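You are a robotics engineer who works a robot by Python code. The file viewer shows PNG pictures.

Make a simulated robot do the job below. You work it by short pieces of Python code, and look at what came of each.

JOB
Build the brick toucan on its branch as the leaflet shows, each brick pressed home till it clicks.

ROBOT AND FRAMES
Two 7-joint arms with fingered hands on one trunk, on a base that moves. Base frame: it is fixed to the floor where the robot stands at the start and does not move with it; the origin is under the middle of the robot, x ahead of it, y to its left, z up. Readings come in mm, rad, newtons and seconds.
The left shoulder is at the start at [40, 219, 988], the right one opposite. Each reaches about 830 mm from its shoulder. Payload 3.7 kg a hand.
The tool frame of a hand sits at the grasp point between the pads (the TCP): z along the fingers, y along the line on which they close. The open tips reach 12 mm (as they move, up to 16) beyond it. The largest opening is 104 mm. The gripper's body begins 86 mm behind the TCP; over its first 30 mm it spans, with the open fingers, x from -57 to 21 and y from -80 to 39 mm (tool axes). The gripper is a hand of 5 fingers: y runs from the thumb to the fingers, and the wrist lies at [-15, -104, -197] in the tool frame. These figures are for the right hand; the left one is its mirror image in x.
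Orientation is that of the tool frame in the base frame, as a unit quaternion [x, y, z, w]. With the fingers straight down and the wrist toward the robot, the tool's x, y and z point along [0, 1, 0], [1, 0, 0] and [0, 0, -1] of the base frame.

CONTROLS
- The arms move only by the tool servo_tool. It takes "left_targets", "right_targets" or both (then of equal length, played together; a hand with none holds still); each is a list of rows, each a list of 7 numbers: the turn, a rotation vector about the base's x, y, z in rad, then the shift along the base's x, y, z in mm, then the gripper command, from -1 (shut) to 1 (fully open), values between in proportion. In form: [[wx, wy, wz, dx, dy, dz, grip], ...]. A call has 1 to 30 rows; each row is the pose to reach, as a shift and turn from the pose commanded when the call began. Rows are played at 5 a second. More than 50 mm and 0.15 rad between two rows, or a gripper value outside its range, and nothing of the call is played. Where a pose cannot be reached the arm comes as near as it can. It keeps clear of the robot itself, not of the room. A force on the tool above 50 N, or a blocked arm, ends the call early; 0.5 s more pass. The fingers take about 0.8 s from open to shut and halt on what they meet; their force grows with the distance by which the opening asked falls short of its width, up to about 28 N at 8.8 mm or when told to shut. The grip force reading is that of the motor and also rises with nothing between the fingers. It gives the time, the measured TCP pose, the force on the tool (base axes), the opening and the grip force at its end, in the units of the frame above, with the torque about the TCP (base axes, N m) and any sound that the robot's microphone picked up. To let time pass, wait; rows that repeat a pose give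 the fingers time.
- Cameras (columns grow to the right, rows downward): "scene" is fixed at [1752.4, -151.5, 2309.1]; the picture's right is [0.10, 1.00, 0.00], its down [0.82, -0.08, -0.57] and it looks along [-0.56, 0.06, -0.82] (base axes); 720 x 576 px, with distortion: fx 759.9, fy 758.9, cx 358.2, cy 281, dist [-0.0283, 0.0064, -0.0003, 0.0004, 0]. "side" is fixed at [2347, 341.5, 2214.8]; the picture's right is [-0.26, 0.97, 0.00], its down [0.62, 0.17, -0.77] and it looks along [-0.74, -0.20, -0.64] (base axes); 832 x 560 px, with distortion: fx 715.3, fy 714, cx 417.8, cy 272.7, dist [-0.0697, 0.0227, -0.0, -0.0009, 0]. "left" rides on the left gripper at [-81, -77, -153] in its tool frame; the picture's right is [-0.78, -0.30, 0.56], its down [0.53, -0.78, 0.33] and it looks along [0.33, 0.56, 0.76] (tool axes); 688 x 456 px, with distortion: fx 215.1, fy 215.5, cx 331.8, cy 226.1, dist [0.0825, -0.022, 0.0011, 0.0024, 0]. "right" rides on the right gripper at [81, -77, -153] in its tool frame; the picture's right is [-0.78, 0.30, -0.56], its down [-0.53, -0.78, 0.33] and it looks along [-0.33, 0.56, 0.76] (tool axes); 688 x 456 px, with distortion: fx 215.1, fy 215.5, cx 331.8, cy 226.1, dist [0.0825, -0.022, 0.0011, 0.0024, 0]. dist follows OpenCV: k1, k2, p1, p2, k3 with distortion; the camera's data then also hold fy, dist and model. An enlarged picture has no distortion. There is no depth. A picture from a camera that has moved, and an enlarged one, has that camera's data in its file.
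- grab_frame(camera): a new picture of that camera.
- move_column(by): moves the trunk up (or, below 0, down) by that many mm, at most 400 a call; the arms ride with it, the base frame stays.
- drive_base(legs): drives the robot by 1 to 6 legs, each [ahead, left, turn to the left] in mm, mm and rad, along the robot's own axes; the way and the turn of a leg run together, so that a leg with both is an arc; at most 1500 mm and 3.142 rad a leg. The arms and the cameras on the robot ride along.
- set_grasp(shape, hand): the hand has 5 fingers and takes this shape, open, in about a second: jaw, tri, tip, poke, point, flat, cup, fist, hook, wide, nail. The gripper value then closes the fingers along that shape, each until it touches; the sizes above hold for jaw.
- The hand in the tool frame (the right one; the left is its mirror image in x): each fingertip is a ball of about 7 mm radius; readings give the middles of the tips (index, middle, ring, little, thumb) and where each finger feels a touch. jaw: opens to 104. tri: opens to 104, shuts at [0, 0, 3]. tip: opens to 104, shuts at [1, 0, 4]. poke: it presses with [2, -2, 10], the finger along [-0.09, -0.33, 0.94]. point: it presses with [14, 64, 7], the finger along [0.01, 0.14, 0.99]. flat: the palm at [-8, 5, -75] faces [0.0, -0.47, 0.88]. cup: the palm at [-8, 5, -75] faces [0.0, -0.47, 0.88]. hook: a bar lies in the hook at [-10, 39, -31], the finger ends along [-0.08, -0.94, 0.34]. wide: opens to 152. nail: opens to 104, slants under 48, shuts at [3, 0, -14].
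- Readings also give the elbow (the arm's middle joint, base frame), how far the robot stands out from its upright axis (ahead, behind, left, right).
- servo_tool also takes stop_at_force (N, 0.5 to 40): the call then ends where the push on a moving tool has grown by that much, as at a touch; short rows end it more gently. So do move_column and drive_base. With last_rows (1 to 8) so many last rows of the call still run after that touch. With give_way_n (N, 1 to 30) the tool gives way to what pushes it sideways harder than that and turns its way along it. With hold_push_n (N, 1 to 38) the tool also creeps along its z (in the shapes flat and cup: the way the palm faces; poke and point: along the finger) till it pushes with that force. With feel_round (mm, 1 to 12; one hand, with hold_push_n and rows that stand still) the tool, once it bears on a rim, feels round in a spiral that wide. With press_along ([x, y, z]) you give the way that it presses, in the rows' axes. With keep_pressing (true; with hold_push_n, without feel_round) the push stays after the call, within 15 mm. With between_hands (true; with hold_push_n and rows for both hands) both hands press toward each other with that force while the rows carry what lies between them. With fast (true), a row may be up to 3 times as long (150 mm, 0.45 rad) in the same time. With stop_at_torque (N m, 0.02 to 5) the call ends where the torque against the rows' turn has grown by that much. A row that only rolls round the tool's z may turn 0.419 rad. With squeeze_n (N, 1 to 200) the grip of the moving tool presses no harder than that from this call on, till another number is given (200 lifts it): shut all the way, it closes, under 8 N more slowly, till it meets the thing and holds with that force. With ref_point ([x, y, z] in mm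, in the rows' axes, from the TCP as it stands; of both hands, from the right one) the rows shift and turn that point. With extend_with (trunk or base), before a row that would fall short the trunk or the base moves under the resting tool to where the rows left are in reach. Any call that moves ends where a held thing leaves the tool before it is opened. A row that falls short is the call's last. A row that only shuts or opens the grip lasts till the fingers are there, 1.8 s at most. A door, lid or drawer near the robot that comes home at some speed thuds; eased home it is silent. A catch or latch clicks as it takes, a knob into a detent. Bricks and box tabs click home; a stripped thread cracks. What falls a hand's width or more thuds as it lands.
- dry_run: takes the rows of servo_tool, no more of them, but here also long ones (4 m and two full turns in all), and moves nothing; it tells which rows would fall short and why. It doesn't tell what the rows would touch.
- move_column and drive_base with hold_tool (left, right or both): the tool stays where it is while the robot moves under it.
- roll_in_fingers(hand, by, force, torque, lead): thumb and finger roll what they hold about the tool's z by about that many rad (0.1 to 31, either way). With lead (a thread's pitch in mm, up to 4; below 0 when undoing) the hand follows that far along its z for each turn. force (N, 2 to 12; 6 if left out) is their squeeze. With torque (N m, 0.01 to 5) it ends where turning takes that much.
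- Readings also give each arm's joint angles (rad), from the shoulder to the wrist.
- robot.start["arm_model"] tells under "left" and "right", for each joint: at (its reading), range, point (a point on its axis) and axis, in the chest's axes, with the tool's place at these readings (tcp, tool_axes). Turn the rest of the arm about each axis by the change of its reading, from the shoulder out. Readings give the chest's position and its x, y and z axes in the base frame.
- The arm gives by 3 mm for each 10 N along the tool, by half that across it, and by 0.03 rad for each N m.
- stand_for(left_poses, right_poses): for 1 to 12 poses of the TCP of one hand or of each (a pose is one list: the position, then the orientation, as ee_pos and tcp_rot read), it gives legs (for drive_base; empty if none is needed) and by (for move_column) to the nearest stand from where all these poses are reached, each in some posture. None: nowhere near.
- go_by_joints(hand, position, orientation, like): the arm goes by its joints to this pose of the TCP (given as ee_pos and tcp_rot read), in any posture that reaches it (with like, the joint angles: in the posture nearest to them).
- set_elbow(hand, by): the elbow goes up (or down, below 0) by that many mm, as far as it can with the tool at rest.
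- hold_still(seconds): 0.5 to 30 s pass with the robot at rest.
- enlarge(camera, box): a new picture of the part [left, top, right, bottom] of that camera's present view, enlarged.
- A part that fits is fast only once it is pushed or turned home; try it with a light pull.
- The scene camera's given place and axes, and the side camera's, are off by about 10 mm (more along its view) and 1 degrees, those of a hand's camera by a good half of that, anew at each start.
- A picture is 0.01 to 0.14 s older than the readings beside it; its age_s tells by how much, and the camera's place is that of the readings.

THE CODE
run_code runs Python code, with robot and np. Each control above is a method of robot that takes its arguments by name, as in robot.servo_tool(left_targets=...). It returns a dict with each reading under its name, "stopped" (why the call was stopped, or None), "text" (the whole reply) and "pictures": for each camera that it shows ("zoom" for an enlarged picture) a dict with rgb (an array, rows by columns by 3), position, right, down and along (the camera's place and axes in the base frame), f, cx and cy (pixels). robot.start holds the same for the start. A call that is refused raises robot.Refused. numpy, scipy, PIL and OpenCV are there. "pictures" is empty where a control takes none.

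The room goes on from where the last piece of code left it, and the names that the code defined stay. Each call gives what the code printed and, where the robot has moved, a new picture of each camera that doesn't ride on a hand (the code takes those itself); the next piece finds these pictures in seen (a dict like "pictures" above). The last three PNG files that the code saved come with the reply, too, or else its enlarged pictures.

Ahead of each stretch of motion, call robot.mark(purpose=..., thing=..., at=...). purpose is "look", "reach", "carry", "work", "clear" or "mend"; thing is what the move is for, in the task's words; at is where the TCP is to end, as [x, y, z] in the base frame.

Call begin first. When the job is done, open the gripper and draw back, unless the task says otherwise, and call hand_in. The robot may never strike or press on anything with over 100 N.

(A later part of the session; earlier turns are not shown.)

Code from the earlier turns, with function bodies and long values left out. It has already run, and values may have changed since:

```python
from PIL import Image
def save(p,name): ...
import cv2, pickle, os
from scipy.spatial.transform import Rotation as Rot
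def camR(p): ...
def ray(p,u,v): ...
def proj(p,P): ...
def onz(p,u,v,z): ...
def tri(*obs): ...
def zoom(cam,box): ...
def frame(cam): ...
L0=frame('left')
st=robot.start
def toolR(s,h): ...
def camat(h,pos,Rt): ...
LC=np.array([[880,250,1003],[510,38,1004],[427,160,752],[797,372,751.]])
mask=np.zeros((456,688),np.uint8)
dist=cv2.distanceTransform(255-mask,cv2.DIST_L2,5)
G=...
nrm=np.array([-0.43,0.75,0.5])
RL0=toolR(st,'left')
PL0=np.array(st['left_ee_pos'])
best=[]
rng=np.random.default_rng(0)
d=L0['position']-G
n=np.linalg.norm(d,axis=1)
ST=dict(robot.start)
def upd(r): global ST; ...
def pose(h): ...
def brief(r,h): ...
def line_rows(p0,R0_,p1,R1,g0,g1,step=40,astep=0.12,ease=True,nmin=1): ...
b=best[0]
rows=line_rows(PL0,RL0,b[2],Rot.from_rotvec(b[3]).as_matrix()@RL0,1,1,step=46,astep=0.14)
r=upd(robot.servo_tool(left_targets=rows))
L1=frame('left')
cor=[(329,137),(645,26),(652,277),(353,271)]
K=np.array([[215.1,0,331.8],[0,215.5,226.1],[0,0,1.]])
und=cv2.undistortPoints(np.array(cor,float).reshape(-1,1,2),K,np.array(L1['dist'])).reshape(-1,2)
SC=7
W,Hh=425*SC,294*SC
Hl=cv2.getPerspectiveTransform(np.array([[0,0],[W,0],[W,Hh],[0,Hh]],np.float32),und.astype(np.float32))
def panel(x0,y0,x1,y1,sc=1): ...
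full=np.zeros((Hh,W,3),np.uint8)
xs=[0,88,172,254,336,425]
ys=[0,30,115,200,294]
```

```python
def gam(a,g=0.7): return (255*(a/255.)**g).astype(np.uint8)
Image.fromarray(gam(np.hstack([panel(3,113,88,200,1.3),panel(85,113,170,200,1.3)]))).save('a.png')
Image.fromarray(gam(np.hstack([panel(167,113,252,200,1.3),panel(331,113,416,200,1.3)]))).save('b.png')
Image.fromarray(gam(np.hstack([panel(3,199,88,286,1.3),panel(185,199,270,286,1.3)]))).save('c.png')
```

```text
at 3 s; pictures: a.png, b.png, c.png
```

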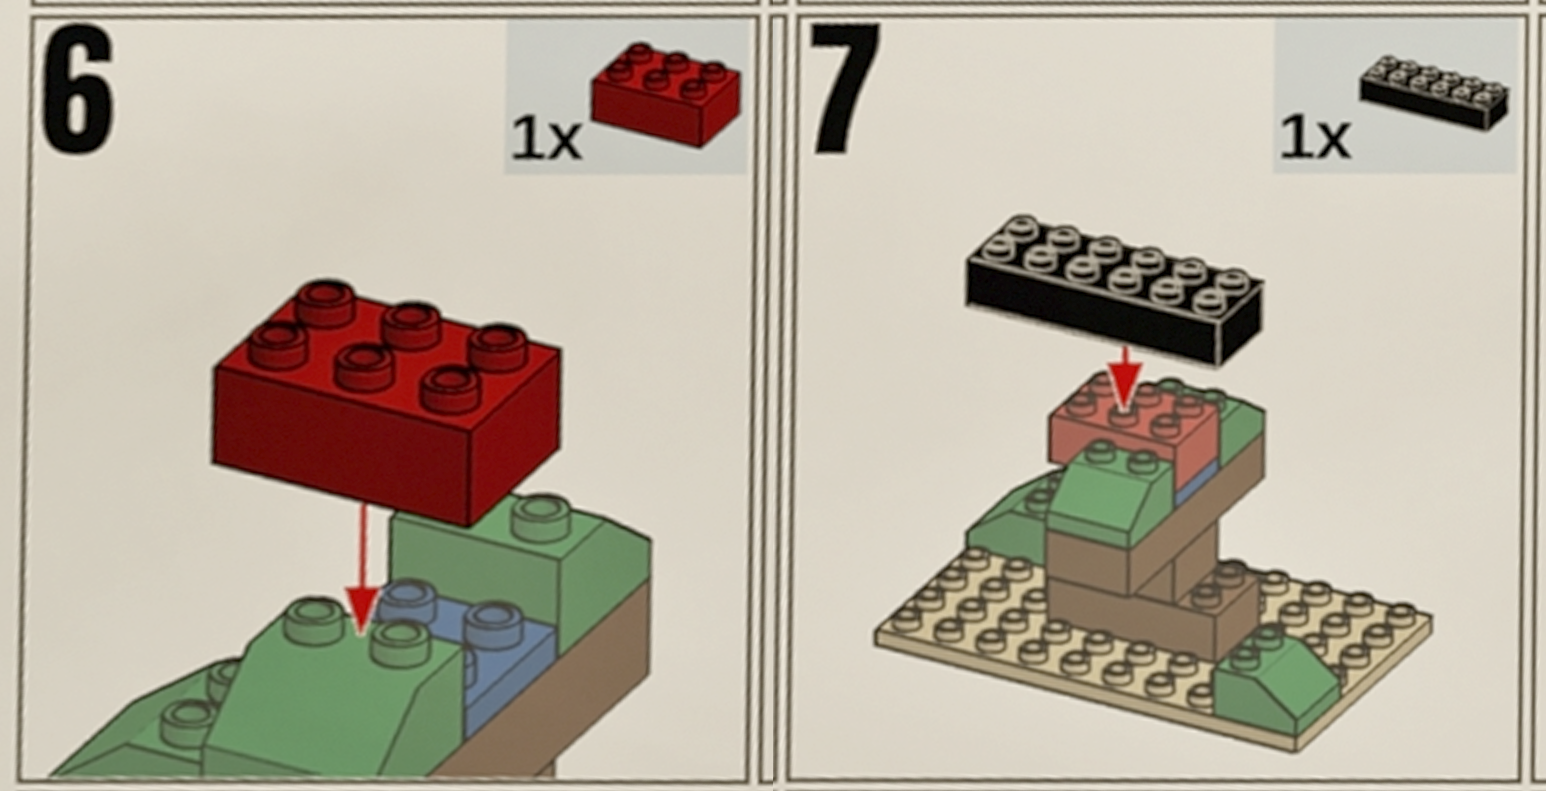

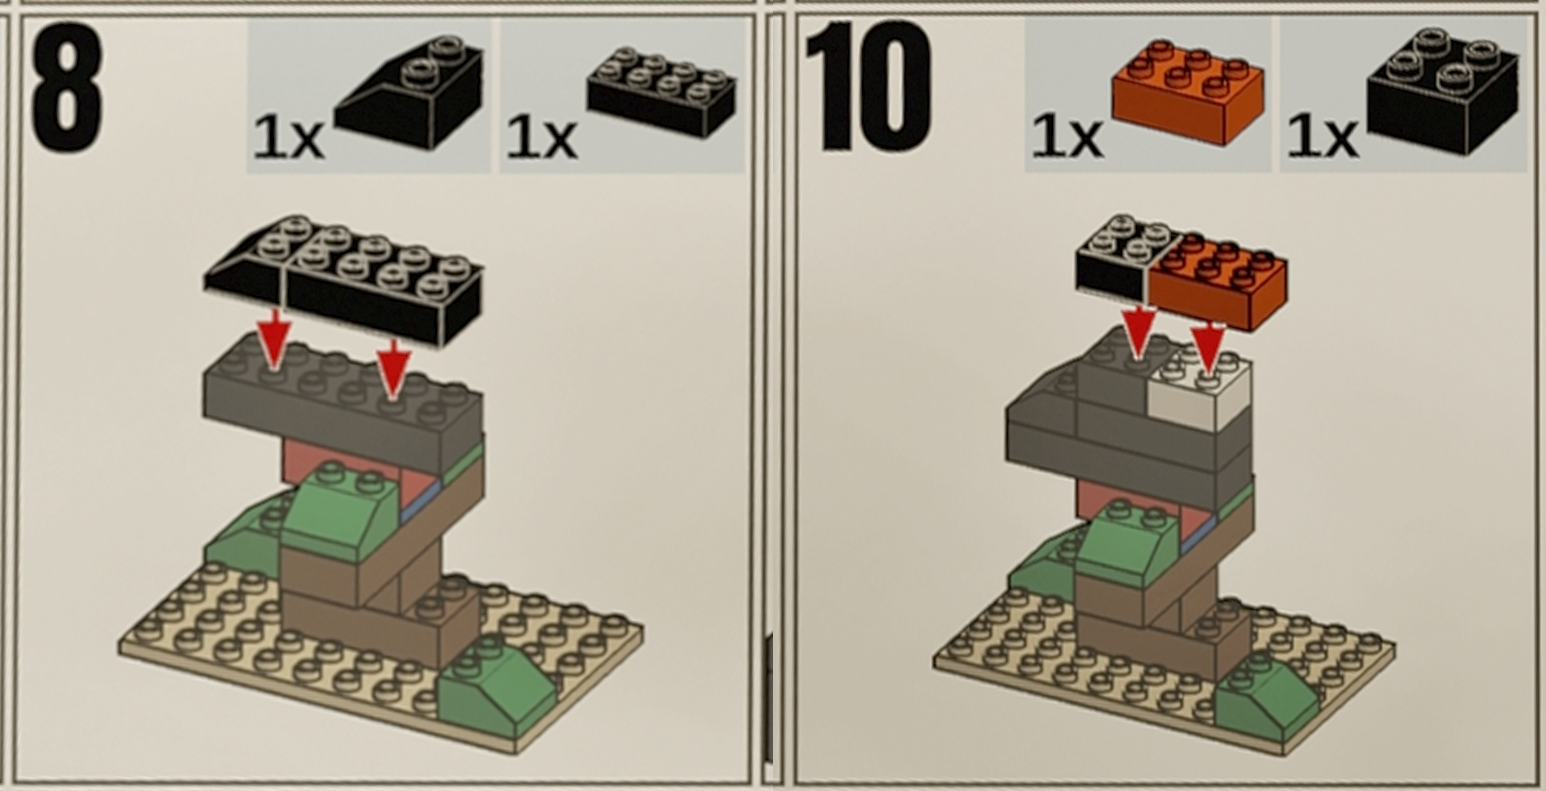

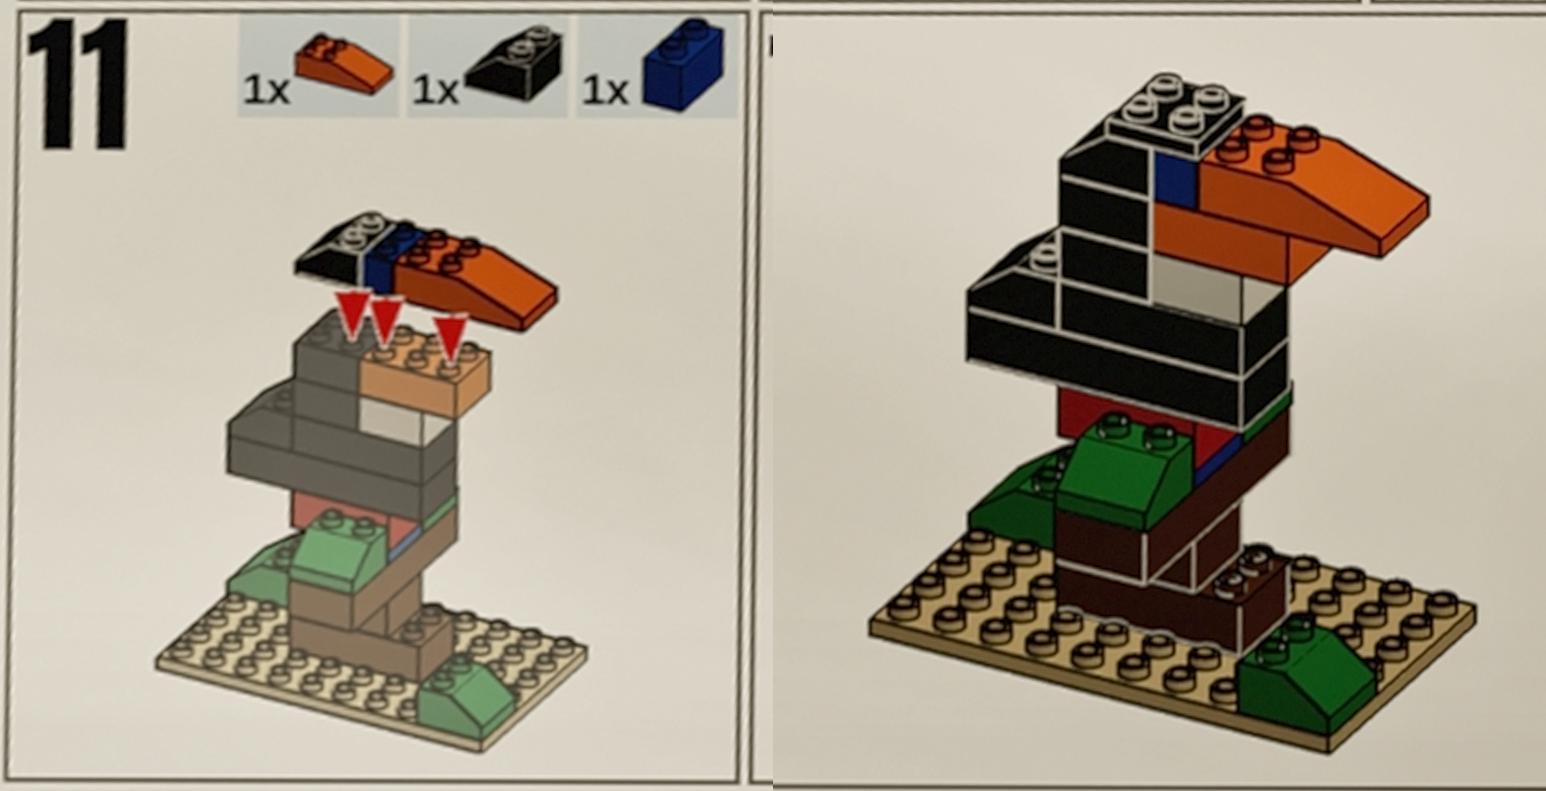

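```python
Image.fromarray(gam(np.hstack([panel(249,113,334,200,1.0),panel(85,199,170,286,1.0)]))).save('a.png')
R1=frame('right')
zr=zoom('right',[110,60,225,175]); save(zr,'b.png'); print(zr['f'])
zr2=zoom('right',[125,0,265,93]); save(zr2,'c.png'); print(zr2['f'])
```

```text
884.0
1107.9
at 3 s; pictures: a.png, b.png, c.png
```

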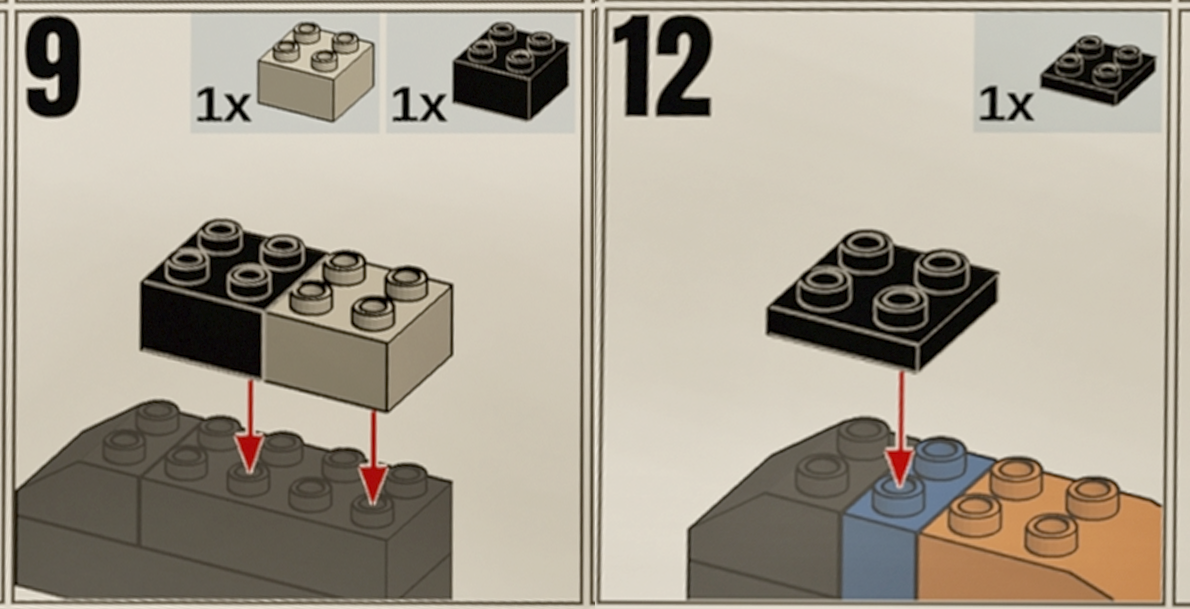

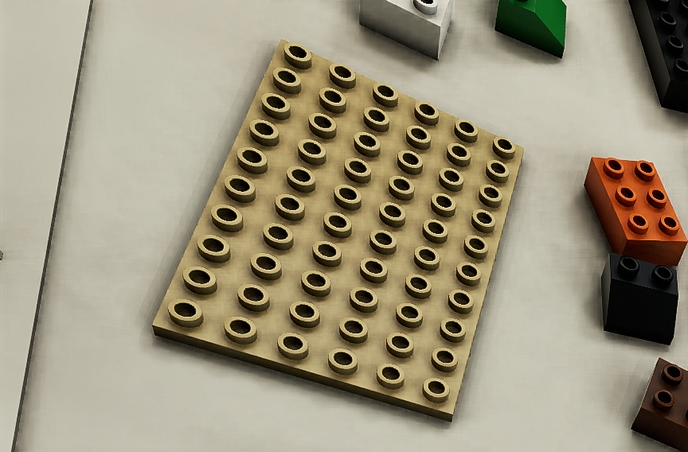

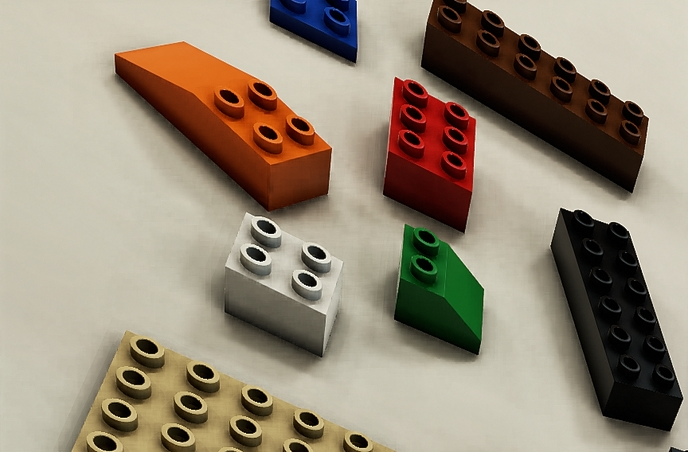

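```python
src=r'''
import numpy as np, cv2
from scipy.spatial.transform import Rotation as Rot
from scipy.optimize import least_squares
from scipy.ndimage import map_coordinates
DIM=dict(p=16.0,gap=0.2,h=19.2,hp=6.4,hb=6.4,sr=4.7,si=3.0,sh=4.5,low=6.0,low4=6.0)
_gc={}
def geom(kind,D=None):
    D=D or DIM
    key=(kind,tuple(D.values()))
    if key in _gc: return _gc[key]
    t,nx,ny=kind; p=D['p']; a=nx*p/2-D['gap']/2; b=ny*p/2-D['gap']/2
    h={'b':D['h'],'s':D['h'],'p':D['hp'],'B':D['hb']}[t]
    if t=='s': prof=[(-a,0),(a,0),(a,D['low'] if nx==2 else D['low4']),(0,h),(-a,h)]; cols=range(nx//2)
    else: prof=[(-a,0),(a,0),(a,h),(-a,h)]; cols=range(nx)
    n=len(prof); N=[];Dd=[]
    for i in range(n):
        x0,z0=prof[i];x1,z1=prof[(i+1)%n]; v=np.array([z1-z0,0,-(x1-x0)]); v=v/np.linalg.norm(v); N.append(v); Dd.append(v@np.array([x0,0,z0]))
    N+=[np.array([0,-1.,0]),np.array([0,1.,0])]; Dd+=[b,b]
    P=[];T=[];F=[];K=[]
    def seg(A,B,f1,f2,m,k):
        A=np.array(A,float);B=np.array(B,float)
        for s in (np.arange(m)+0.5)/m: P.append(A+(B-A)*(0.06+0.88*s)); T.append((B-A)/np.linalg.norm(B-A)); F.append([N[f1],N[f2]]); K.append(k)
    for i in range(n):
        x0,z0=prof[i];x1,z1=prof[(i+1)%n]
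        m=(nx*7 if (i==0 or (t!='s' and i==2)) else (nx*4 if (t=='s' and i in(2,3)) else (8 if (t=='b' or (t=='s' and i==4)) else 3)))
        seg((x0,-b,z0),(x1,-b,z1),i,n,m,1 if i==0 else 0); seg((x0,b,z0),(x1,b,z1),i,n+1,m,1 if i==0 else 0)
        seg((x0,-b,z0),(x0,b,z0),i,(i-1)%n,ny*7,1 if z0==0 else 0)
    S=np.array([[(i+0.5-nx/2)*p,(j+0.5-ny/2)*p,h] for i in cols for j in range(ny)])
    m=12 if t!='B' else 8
    for si,s in enumerate(S):
        for an in (np.arange(m)+(si*0.37)%1)*2*np.pi/m:
            e=np.array([np.cos(an),np.sin(an),0]); tt=np.array([-e[1],e[0],0]); up=np.array([0,0,1.])
            P.append(s+e*D['sr']+up*D['sh']);T.append(tt);F.append([up,e]);K.append(2)
            P.append(s+e*D['si']+up*D['sh']);T.append(tt);F.append([up,up]);K.append(3)
    g=dict(P=np.array(P),T=np.array(T),F=np.array(F),K=np.array(K),N=np.array(N),D=np.array(Dd),S=S,h=h,a=a,b=b,prof=prof,sr=D['sr'],sh=D['sh'])
    if len(_gc)>400: _gc.clear()
    _gc[key]=g; return g
def Rz(a): c,s=np.cos(a),np.sin(a); return np.array([[c,-s,0],[s,c,0],[0,0,1.]])
def blocked(o,P,kind,R,t):
    g=geom(kind); o=(o-t)@R; P=(P-t)@R; d=P-o; L=np.linalg.norm(d,axis=1); d=d/L[:,None]
    den=d@g['N'].T; num=(g['D']-0.15)-g['N']@o
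    with np.errstate(divide='ignore',invalid='ignore'): tt=num[None,:]/den
    tin=np.where(den<0,tt,-1e9).max(1); tout=np.where(den>0,tt,1e9).min(1)
    bl=(tin<tout)&(tin<L-0.3)&(tout>0)
    S=g['S']; oc=o[None,:2]-S[:,:2]; A=(d[:,:2]**2).sum(1)[:,None]; B=d[:,:2]@oc.T; C=(oc**2).sum(1)[None,:]-(g['sr']-0.1)**2
    disc=B*B-A*C; ok=disc>0; sq=np.sqrt(np.maximum(disc,0)); t0=(-B-sq)/A; t1=(-B+sq)/A
    with np.errstate(divide='ignore',invalid='ignore'):
        za=(g['h']-o[2])/d[:,2]; zb=(g['h']+g['sh']-0.1-o[2])/d[:,2]
    zi=np.minimum(za,zb)[:,None]; zo=np.maximum(za,zb)[:,None]
    ti=np.maximum(t0,zi); to=np.minimum(t1,zo)
    return bl|((ok&(ti<to)&(ti<L[:,None]-0.4)).any(1))
def capblock(o,P,caps):
    bl=np.zeros(len(P),bool); d=P-o; L=np.linalg.norm(d,axis=1); d=d/L[:,None]
    for c,r in caps:
        s=d@(c-o); bl|=(np.linalg.norm(o+d*s[:,None]-c,axis=1)<r)&(s<L+r*0.3)&(s>0)
    return bl
def cam_of(v,corr):
    p=v['p']; R=np.array([p['right'],p['down'],p['along']],float); U,_,Vt=np.linalg.svd(R); R=U@Vt
    return np.array(p['position'],float)+R.T@corr[:3], Rot.from_rotvec(corr[3:6]).as_matrix()@R
def pj(v,cam,P):
    p=v['p']; c=(P-cam[0])@cam[1].T
    return np.stack([p['f']*c[:,0]/c[:,2]+p['cx'],p['f']*c[:,1]/c[:,2]+p['cy']],1)
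def prep(v,sig=1.0):
    k=('G',sig)
    if k not in v:
        im=np.asarray(v['p']['rgb']).astype(np.float32); im=np.sqrt(im+3)*16
        v[k]=cv2.GaussianBlur(im,(0,0),sig)
    return v[k]
def visible(v,cam,kind,R,t,others=(),caps=(),kinds=(0,1,2,3)):
    g=geom(kind); P=g['P']@R.T+t; d=cam[0]-P; d/=np.linalg.norm(d,axis=1)[:,None]
    fn=np.einsum('nkj,nj->nk',g['F']@R.T,d)
    ok=(fn.max(1)>0.12)&np.isin(g['K'],kinds)&(((P-cam[0])@cam[1][2])>20)
    ok&=~((g['K']<2)&(np.abs(fn).min(1)<0.06))
    uv=pj(v,cam,P); H,W=v['p']['rgb'].shape[:2]
    ok&=(uv[:,0]>6)&(uv[:,0]<W-7)&(uv[:,1]>6)&(uv[:,1]<H-7)
    idx=np.nonzero(ok)[0]
    for k2,R2,t2 in [(kind,R,t)]+list(others):
        if len(idx)==0: break
        idx=idx[~blocked(cam[0],P[idx],k2,R2,t2)]
    if len(caps) and len(idx): idx=idx[~capblock(cam[0],P[idx],caps)]
    if v.get('mask') is not None and len(idx): idx=idx[v['mask'][uv[idx,1].astype(int),uv[idx,0].astype(int)]==0]
    return idx
def normals(v,cam,g,R,t,idx):
    P=g['P'][idx]@R.T+t; uv=pj(v,cam,P); tt=pj(v,cam,P+0.1*g['T'][idx]@R.T)-uv; tt/=np.linalg.norm(tt,axis=1)[:,None]+1e-12
    return P,uv,tt,np.stack([-tt[:,1],tt[:,0]],1)
def measure(v,cam,kind,R,t,idx,rad_mm,minpx=2.0,thr=2.0):
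    g=geom(kind); P,uv,tt,nn=normals(v,cam,g,R,t,idx)
    ppm=v['p']['f']/((t-cam[0])@cam[1][2]); rad=max(minpx,rad_mm*ppm)
    im=prep(v); s=np.arange(-np.ceil(rad)-1.5,np.ceil(rad)+1.51,0.5)
    pr=0
    for w in(-1,0,1):
        X=uv[:,None,:]+nn[:,None,:]*s[None,:,None]+tt[:,None,:]*w
        pr=pr+cv2.remap(im,X[...,0].astype(np.float32),X[...,1].astype(np.float32),cv2.INTER_LINEAR,borderMode=cv2.BORDER_REPLICATE)/3
    G=np.sqrt(((pr[:,2:]-pr[:,:-2])**2).mean(2)); s=s[1:-1]
    pk=np.zeros_like(G,bool); pk[:,1:-1]=(G[:,1:-1]>=G[:,2:])&(G[:,1:-1]>G[:,:-2])
    sc=np.where(pk,np.sqrt(G)*np.exp(-0.5*(s/(0.7*rad))**2),0); j=sc.argmax(1); j=np.clip(j,1,len(s)-2); ar=np.arange(len(j))
    g0,g1,g2=G[ar,j-1],G[ar,j],G[ar,j+1]; off=s[j]+0.5*np.clip(0.5*(g0-g2)/(g0-2*g1+g2-1e-9),-1,1)
    ok=(sc.max(1)>0)&(g1>thr)
    w=np.clip(g1/10,0.2,1)*np.where(g['K'][idx]==1,0.6,1)
    return dict(idx=idx[ok],q=(uv+nn*off[:,None])[ok],n=nn[ok],w=w[ok],ppm=ppm)
def resid(v,cam,kind,R,t,m,D=None):
    uv=pj(v,cam,geom(kind,D)['P'][m['idx']]@R.T+t); return ((uv-m['q'])*m['n']).sum(1)
def gradscore(v,cam,kind,R,t,idx,sig=1.5):
    k=('T',sig)
    if k not in v:
        im=prep(v,sig); gx=cv2.Sobel(im,cv2.CV_32F,1,0)/8; gy=cv2.Sobel(im,cv2.CV_32F,0,1)/8
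        v[k]=np.dstack([(gx*gx).mean(2),(gx*gy).mean(2),(gy*gy).mean(2)])
    P,uv,tt,nn=normals(v,cam,geom(kind),R,t,idx)
    T=cv2.remap(v[k],uv[:,:1].astype(np.float32),uv[:,1:].astype(np.float32),cv2.INTER_LINEAR)[:,0]
    a=np.sqrt(np.maximum(T[:,0]*nn[:,0]**2+2*T[:,1]*nn[:,0]*nn[:,1]+T[:,2]*nn[:,1]**2,0))
    b=np.sqrt(np.maximum(T[:,0]*tt[:,0]**2+2*T[:,1]*tt[:,0]*tt[:,1]+T[:,2]*tt[:,1]**2,0))
    return float((np.sqrt(a)-np.sqrt(b)).sum())
def draw(v,cam,objs,caps=(),g=0.6,sc=1,col=(255,0,255),others=()):
    im=(255*(np.asarray(v['p']['rgb'])/255.)**g).astype(np.uint8)
    if sc!=1: im=cv2.resize(im,None,fx=sc,fy=sc,interpolation=cv2.INTER_CUBIC)
    im=np.ascontiguousarray(im)
    for i,(k,R,t) in enumerate(objs):
        idx=visible(v,cam,k,R,t,[o for j,o in enumerate(list(objs)+list(others)) if j!=i and np.linalg.norm(o[2]-t)<140],caps,kinds=(0,1,2))
        if len(idx)==0: continue
        for u,w in (pj(v,cam,geom(k)['P'][idx]@R.T+t)+0.5)*sc-0.5: cv2.circle(im,(int(round(u*8)),int(round(w*8))),7,col,-1,cv2.LINE_AA,3)
    return im
'''
open('vis.py','w').write(src); exec(src)
VIEWS=[]
def addview(cam,box,grp):
    v=dict(cam=cam,p=zoom(cam,box),grp=grp); return v
for box in ([270,190,390,286],[290,260,410,356],[350,320,470,422],[340,165,460,261],[330,240,450,336],[280,275,400,390]): VIEWS.append(addview('scene',box,0))
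for box in ([375,225,513,318],[385,280,523,378]): VIEWS.append(addview('side',box,0))
for box in ([110,60,225,175],[125,0,265,93],[190,85,300,190],[125,160,290,245],[0,165,125,245],[170,0,290,100]): VIEWS.append(addview('right',box,1))
print([ (v['cam'],v['p']['f'],v['p']['rgb'].shape) for v in VIEWS])
print(VIEWS[8]['p']['right'],VIEWS[8]['p']['position'],repr(VIEWS[8]['p']['along'][0]))
# rough brick list from the first scene enlargement (box 250,150..550,430)
Z0=dict(position=VIEWS[0]['p']['position'],right=VIEWS[0]['p']['right'],down=VIEWS[0]['p']['down'],along=VIEWS[0]['p']['along'],f=1563.9,cx=273.7,cy=270.5)
init={ # name: kind, pixel of top centre, pixel along +x of model
'plate':(('B',10,6),(306,277),(337,325)),
'g1':(('s',2,2),(376,81),(362,86)),'g2':(('s',2,2),(342,102),(356,98)),'g3':(('s',2,2),(169,197),(175,207)),'g4':(('s',2,2),(347,392),(337,399)),
'k1':(('b',2,2),(302,127),(310,134)),'k2':(('b',2,2),(240,399),(249,406)),
'n22':(('b',2,2),(268,148),(280,149)),'k24':(('b',4,2),(234,187),(254,176)),'ks1':(('s',2,2),(198,222),(193,232)),'ks2':(('s',2,2),(229,316),(223,307)),
'kp':(('p',2,2),(139,250),(152,249)),'n24':(('b',4,2),(177,288),(202,281)),'o23':(('b',3,2),(256,343),(272,352)),'b12':(('b',1,2),(204,351),(210,346)),
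'k26':(('b',6,2),(312,441),(344,466)),'w22':(('b',2,2),(366,349),(376,345)),'os':(('s',4,2),(423,387),(450,388)),'r23':(('b',3,2),(393,438),(402,451)),
'bp':(('p',2,2),(459,465),(468,473)),'n26':(('b',6,2),(404,512),(441,493))}
OBJ={}; ZT=750.
for n,(k,c,e) in init.items():
    h=geom(k)['h']; a=onz(Z0,*c,ZT+h); b=onz(Z0,*e,ZT+h)
    OBJ[n]=dict(kind=k,x=np.array([a[0],a[1],np.arctan2(b[1]-a[1],b[0]-a[0])]))
CORR={c:np.zeros(6) for c in('scene','side','left','right')}
def opose(n): o=OBJ[n]; return (o['kind'],Rz(o['x'][2]),np.array([o['x'][0],o['x'][1],ZT]))
def vcam(v): return cam_of(v,CORR[v['cam']])
from scipy.optimize import minimize
def coarse(n,views,rng_=4,dr=0.2):
    o=OBJ[n]; k,R,t=opose(n); oth=[opose(m) for m in OBJ if m!=n and np.linalg.norm(OBJ[m]['x'][:2]-o['x'][:2])<100]
    L=[(v,vcam(v)) for v in views]; L=[(v,c,visible(v,c,k,R,t,oth)) for v,c in L]; L=[l for l in L if len(l[2])>20]
    L=sorted(L,key=lambda l:-len(l[2]))[:2]
    f=lambda x,s=2.0:-sum(gradscore(v,c,k,Rz(x[2]),np.array([x[0],x[1],ZT]),i,s) for v,c,i in L)
    cand=sorted([(f(o['x']+d),tuple(d)) for d in [np.array([a,b,c]) for a in np.arange(-rng_,rng_+.1,1) for b in np.arange(-rng_,rng_+.1,1) for c in np.linspace(-dr,dr,7)]])
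    x=o['x']+cand[0][1]
    r=minimize(lambda x:f(x,1.5),x,method='Nelder-Mead',options=dict(initial_simplex=x+np.vstack([np.zeros(3),np.diag([.5,.5,.03])]),xatol=0.01,fatol=0.1))
    o['x']=r.x; return -r.fun/sum(len(l[2]) for l in L)
for n in OBJ: s=coarse(n,VIEWS[:6],dr=0.06 if n=='plate' else 0.21); print(n,OBJ[n]['x'][:2],round(np.degrees(OBJ[n]['x'][2]),1),round(s,2))
al=[opose(n) for n in OBJ]
Image.fromarray(np.vstack([np.hstack([draw(VIEWS[i],vcam(VIEWS[i]),al) for i in ii]) for ii in((0,3),(1,2))])).save('a.png')
Image.fromarray(np.vstack([np.hstack([draw(VIEWS[i],vcam(VIEWS[i]),al) for i in ii]) for ii in((8,9),(10,11))])).save('b.png')
Image.fromarray(np.hstack([draw(VIEWS[i],vcam(VIEWS[i]),al) for i in (6,7)])).save('c.png')
```

```text
[('scene', 4556.1, (579, 720, 3)), ('scene', 4556.1, (579, 720, 3)), ('scene', 4292.8, (579, 720, 3)), ('scene', 4553.0, (579, 720, 3)), ('scene', 4556.1, (579, 720, 3)), ('scene', 3812.7, (579, 720, 3)), ('side', 4308.4, (563, 832, 3)), ('side', 4090.1, (563, 832, 3)), ('right', 884.0, (452, 688, 3)), ('right', 1107.9, (452, 688, 3)), ('right', 955.3, (452, 688, 3)), ('right', 948.9, (452, 688, 3)), ('right', 1281.1, (452, 688, 3)), ('right', 1042.8, (452, 688, 3))]
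[ 0.3  -0.78  0.56] [ 426.3 -182.1 1121.8] np.float64(0.5535)
plate [699.92  -9.12] 21.0 2.03
g1 [413.34 115.25] -64.1 0.74
g2 [441.2   67.52] 96.6 2.19
g3 [ 574.06 -165.15] 31.7 2.57
g4 [872.03  19.29] -63.2 2.41
k1 [479.19  10.06] 42.9 2.17
k2 [ 870.25 -102.4 ] 33.9 2.48
n22 [509.2  -36.78] 80.0 2.41
k24 [568.05 -83.96] 119.0 2.16
ks1 [ 616.12 -132.96] -32.7 2.67
ks2 [ 750.95 -106.09] -149.1 2.48
kp [ 640.71 -205.99] 91.1 1.92
n24 [ 712.05 -163.84] 103.0 2.4
o23 [797.36 -78.4 ] 49.7 2.26
b12 [ 802.48 -138.78] 124.7 2.54
k26 [930.55 -27.74] 42.3 2.3
w22 [818.32  48.56] 111.5 1.73
os [875.47 107.49] 82.3 2.18
r23 [935.94  62.47] 28.2 2.5
bp [970.12 132.69] 32.5 2.53
n26 [1027.31   63.17] 112.6 2.14
at 3 s; pictures: a.png, b.png, c.png
```

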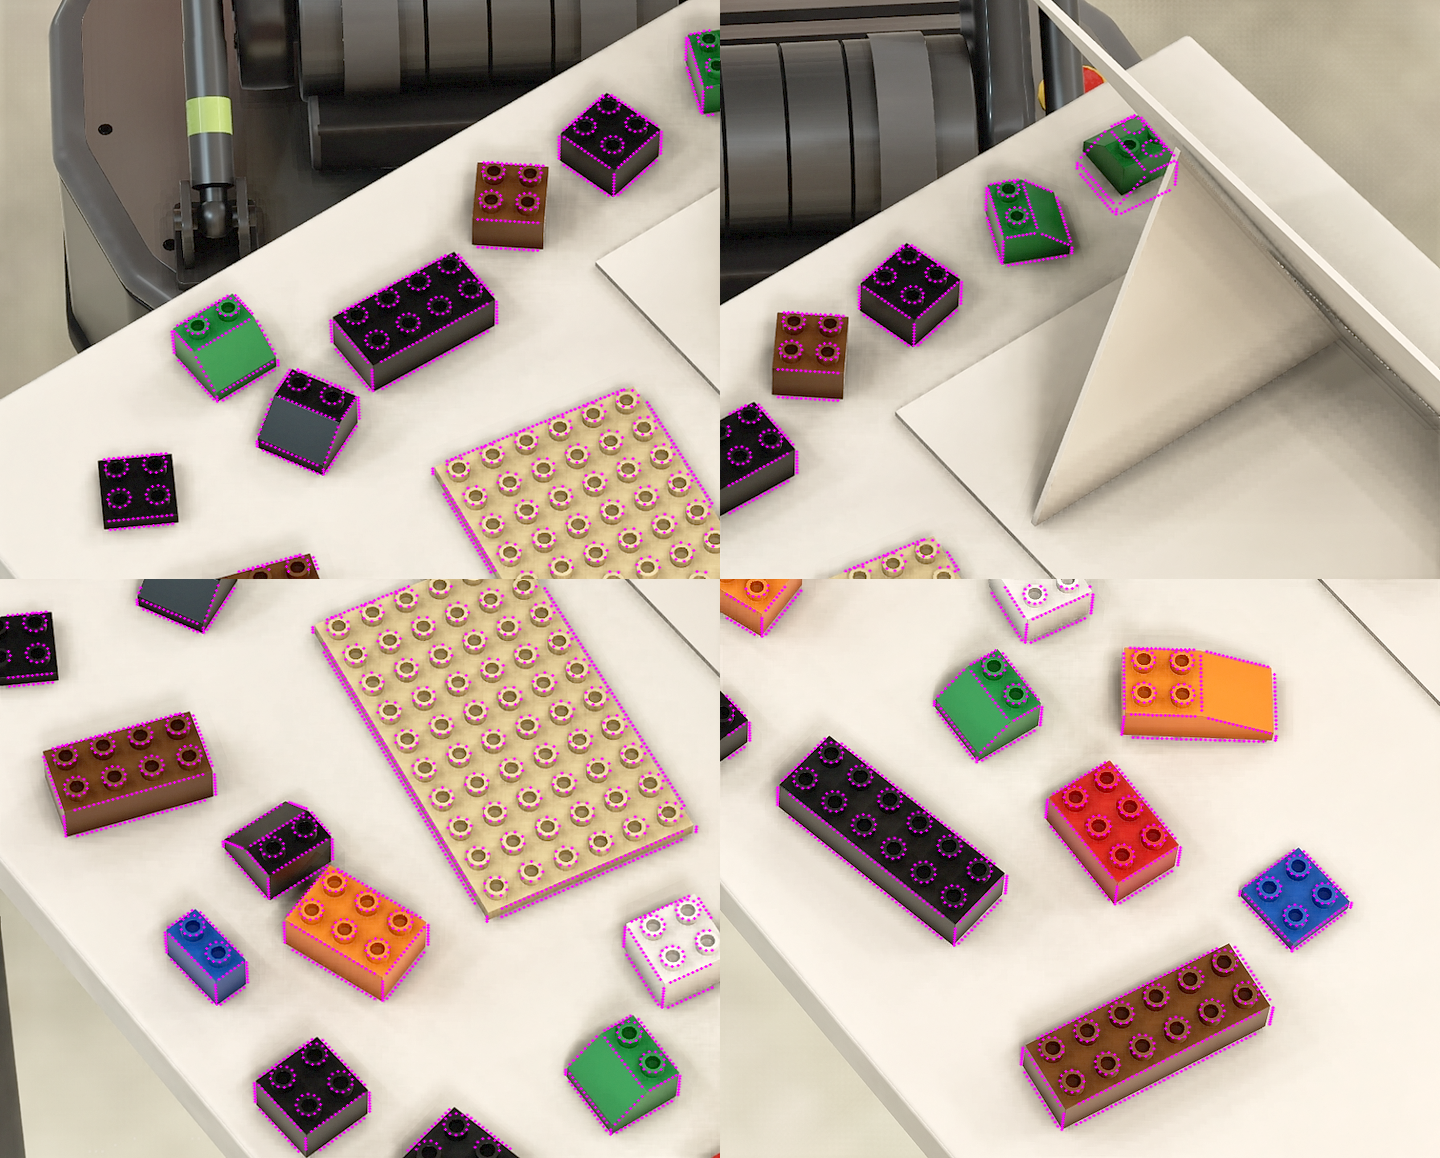

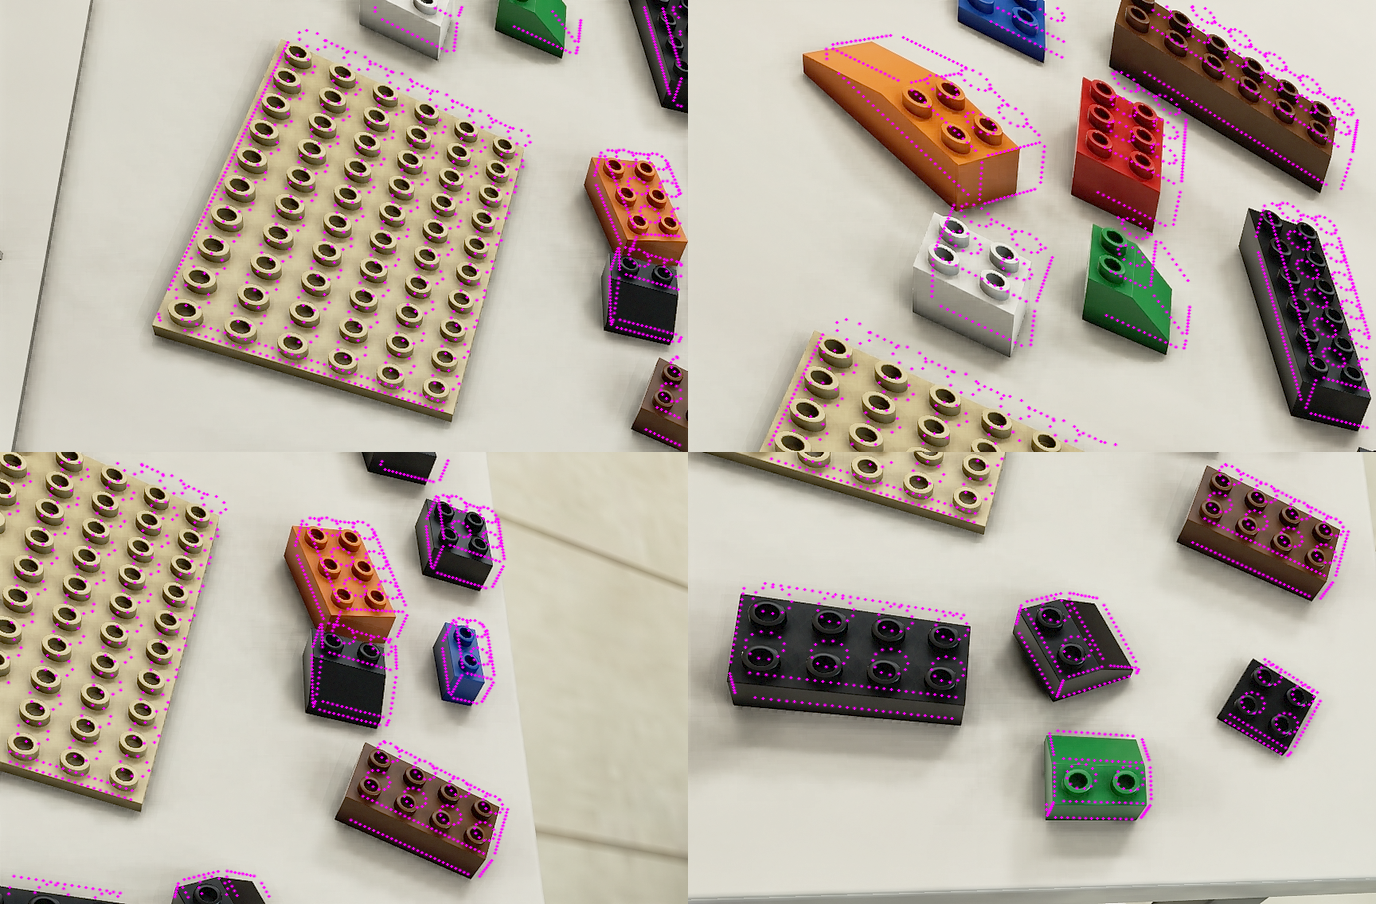

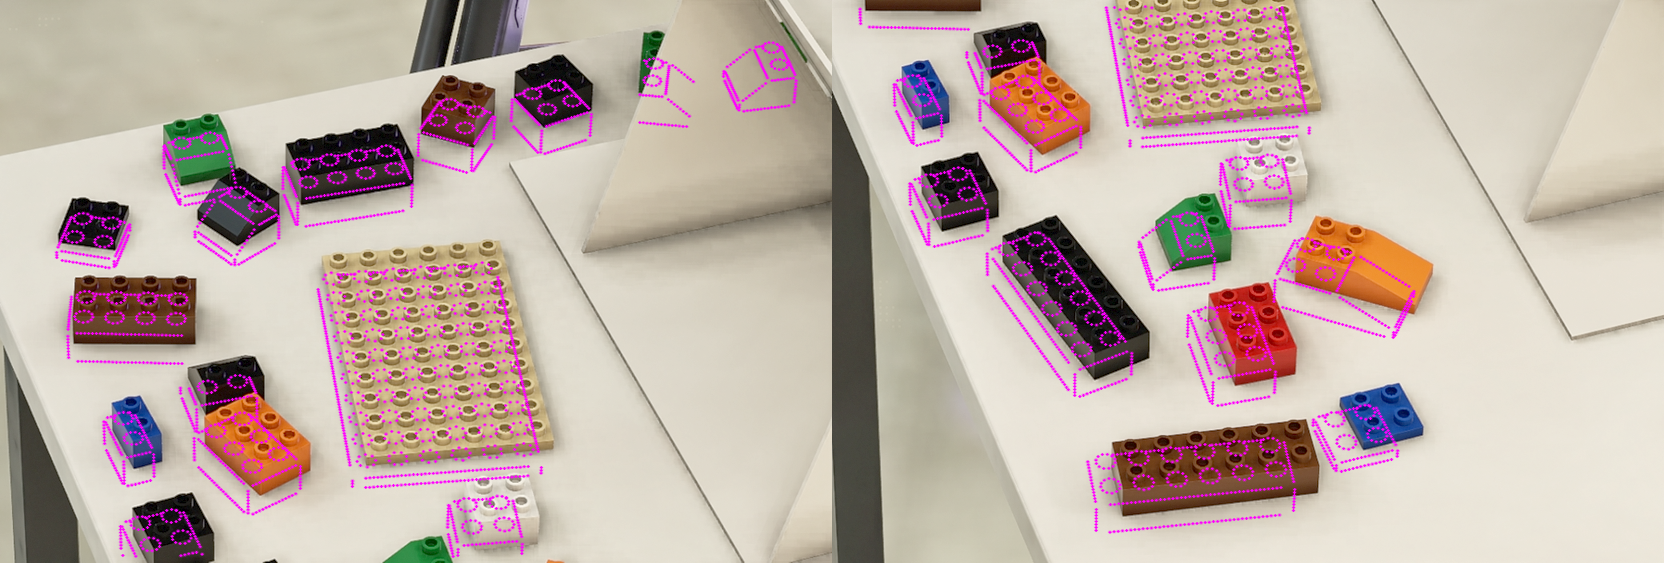

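```python
def stud(n,x,y):
    k,R,t=opose(n); return R@np.array([x,y,geom(k)['h']+DIM['sh']])+t
PRI={'scene':np.array([10,10,15,.017,.017,.017]),'side':np.array([10,10,15,.017,.017,.017]),'left':np.array([4,4,4,.008,.008,.008]),'right':np.array([4,4,4,.008,.008,.008])}
def manual(cam,L):
    f=lambda c:np.concatenate([ (pj(VIEWS[i],cam_of(VIEWS[i],c),stud(*s)[None])[0]-uv) for i,s,uv in L]+[c/PRI[cam]*0.5])
    r=least_squares(f,np.zeros(6),x_scale=PRI[cam]); CORR[cam]=r.x; print(cam,r.x[:3],np.degrees(r.x[3:]),np.abs(r.fun[:-6]).max())
manual('right',[(8,('plate',72,40),(297,54)),(8,('plate',72,-40),(504,146)),(8,('plate',-72,-40),(436,389)),(8,('plate',-72,40),(184,312)),(9,('n26',40,8),(451,15)),(9,('n26',-40,8),(631,129)),(11,('g3',-8,8),(389,328)),(11,('g3',-8,-8),(438,329))])
manual('side',[(6,('plate',-72,-40),(338,258)),(6,('plate',-72,40),(489,245)),(6,('plate',72,-40),(379,439)),(6,('plate',72,40),(533,425)),(7,('n26',-40,8),(298,444)),(7,('n26',40,-8),(466,454)),(6,('g3',-8,-8),(181,125)),(6,('g3',-8,8),(208,119))])
OBJ['g1']['x']+=np.array([-6,-1,0.15]); 
m=np.zeros((579,720),np.uint8); cv2.fillPoly(m,[np.array([[310,0],[455,150],[310,530],[720,579],[720,0]])],255); VIEWS[3]['mask']=m
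m=np.zeros((563,832),np.uint8); cv2.fillPoly(m,[np.array([[680,0],[575,255],[832,300],[832,0]])],255); VIEWS[6]['mask']=m
print(coarse('g1',[VIEWS[3]],dr=0.3),OBJ['g1'])
from scipy.sparse import lil_matrix
def BA(views,rad,dims=(),cams=('scene','side','right'),names=None,verbose=True):
    global ZT
    names=names or list(OBJ); M=[]
    for v in views:
        c=vcam(v)
        for n in names:
            k,R,t=opose(n); uv=pj(v,c,t[None])[0]
            if not(-200<uv[0]<1000 and -200<uv[1]<800): continue
            idx=visible(v,c,k,R,t,[opose(m) for m in OBJ if m!=n and np.linalg.norm(OBJ[m]['x'][:2]-t[:2])<110],v.get('caps',()))
            if len(idx)<15: continue
            m=measure(v,c,k,R,t,idx,rad)
            if len(m['idx'])>10: M.append((v,n,m))
    nc=len(cams); x0=np.concatenate([CORR[c] for c in cams]+[[ZT]]+[[DIM[d] for d in dims]]+[OBJ[n]['x'] for n in names]); o0=6*nc+1+len(dims)
    def f(x):
        D=dict(DIM); D.update({d:x[6*nc+1+i] for i,d in enumerate(dims)}); out=[]; cc={}
        for v,n,m in M:
            if id(v) not in cc: cc[id(v)]=cam_of(v,x[6*cams.index(v['cam']):][:6] if v['cam'] in cams else CORR[v['cam']])
            o=x[o0+3*names.index(n):][:3]
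            r=resid(v,cc[id(v)],OBJ[n]['kind'],Rz(o[2]),np.array([o[0],o[1],x[6*nc]]),m,D)/0.6
            out.append(np.sign(r)*np.sqrt(np.log1p(r*r))*m['w']*0.3)
        out+= [x[6*i:6*i+6]/PRI[c] for i,c in enumerate(cams)]+[(x[o0:]-x0[o0:])*0.01]
        return np.concatenate(out)
    N=len(f(x0)); sp=lil_matrix((N,len(x0)),dtype=int); a=0
    for v,n,m in M:
        b=a+len(m['idx']); 
        if v['cam'] in cams: i=cams.index(v['cam']); sp[a:b,6*i:6*i+6]=1
        sp[a:b,6*nc:o0]=1; j=o0+3*names.index(n); sp[a:b,j:j+3]=1; a=b
    for i in range(6*nc): sp[a+i,i]=1
    for i in range(len(x0)-o0): sp[a+6*nc+i,o0+i]=1
    from scipy.optimize._numdiff import approx_derivative,group_columns
    gr=group_columns(sp); x=x0.copy()
    for it in range(5):
        r=f(x); J=approx_derivative(f,x,method='2-point',abs_step=1e-5,sparsity=(sp,gr),f0=r).toarray()
        dx=-np.linalg.solve(J.T@J+1e-9*np.eye(len(x)),J.T@r); s=1
        while s>0.01 and (f(x+s*dx)**2).sum()>(r**2).sum(): s/=2
        x=x+s*dx
    for i,c in enumerate(cams): CORR[c]=x[6*i:6*i+6]
    ZT=x[6*nc]; DIM.update({d:float(x[6*nc+1+i]) for i,d in enumerate(dims)})
    for i,n in enumerate(names): OBJ[n]['x']=x[o0+3*i:o0+3*i+3]
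    if verbose: print('ZT',round(ZT,2),{d:round(DIM[d],2) for d in dims},{c:np.r_[CORR[c][:3],np.degrees(CORR[c][3:])] for c in cams},'cost',(f(x)**2).mean())
import time; t0=time.time()
BA(VIEWS,2.0); BA(VIEWS,1.5); print(time.time()-t0)
for rad in (1.2,1.0,0.8): BA(VIEWS,rad,dims=('gap','h','hp','hb','sr','si','sh','low','low4'))
al=[opose(n) for n in OBJ]
Image.fromarray(np.vstack([np.hstack([draw(VIEWS[i],vcam(VIEWS[i]),al) for i in ii]) for ii in((8,9),(10,11))])).save('b.png')
```

```text
right [ 6.61 -0.46 -1.3 ] [ 0.31  0.56 -1.09] 2.866911341461673
side [-26.97 -12.1    7.51] [ 0.55 -0.61 -1.18] 3.5538637075879933
0.8298923415606868 {'kind': ('s', 2, 2), 'x': array([401.8 , 119.01,  -1.12])}
ZT 735.45 {} {'scene': array([ 29.28, -18.16, -11.98,   0.71,   0.78,   2.64]), 'side': array([ 52.1 , -20.7 , -14.96,   1.08,   1.34,   0.86]), 'right': array([ 8.32,  4.71, 11.32, -1.13,  1.29,  1.38])} cost 0.08197318568328628
ZT 734.58 {} {'scene': array([ 33.72, -20.97, -12.79,   0.8 ,   0.94,   2.98]), 'side': array([ 63.23, -22.7 , -16.19,   1.14,   1.64,   1.11]), 'right': array([10.02,  5.49, 13.01, -1.33,  1.41,  1.71])} cost 0.05997581555994326
3.136272430419922
ZT 735.06 {'gap': 0.44, 'h': 19.11, 'hp': 6.28, 'hb': 6.18, 'sr': 4.62, 'si': 2.92, 'sh': 4.36, 'low': 6.61, 'low4': 7.38} {'scene': array([ 40.55, -23.96, -11.76,   0.87,   1.2 ,   3.48]), 'side': array([ 80.54, -24.48, -13.  ,   1.17,   2.13,   1.45]), 'right': array([13.02,  6.44, 15.19, -1.66,  1.5 ,  2.19])} cost 0.04895370983074653
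ZT 735.05 {'gap': 0.45, 'h': 19.11, 'hp': 6.28, 'hb': 6.18, 'sr': 4.62, 'si': 2.92, 'sh': 4.36, 'low': 6.61, 'low4': 7.37} {'scene': array([ 40.88, -24.14, -11.76,   0.87,   1.22,   3.5 ]), 'side': array([ 81.17, -24.57, -12.98,   1.17,   2.14,   1.46]), 'right': array([13.14,  6.49, 15.29, -1.68,  1.51,  2.21])} cost 0.04715490714727815
ZT 735.03 {'gap': 0.45, 'h': 19.11, 'hp': 6.28, 'hb': 6.18, 'sr': 4.62, 'si': 2.92, 'sh': 4.36, 'low': 6.61, 'low4': 7.37} {'scene': array([ 41.2 , -24.31, -11.77,   0.88,   1.23,   3.52]), 'side': array([ 81.8 , -24.66, -12.96,   1.17,   2.16,   1.47]), 'right': array([13.26,  6.54, 15.39, -1.69,  1.52,  2.22])} cost 0.04646866221398191
at 3 s; pictures: b.png
```

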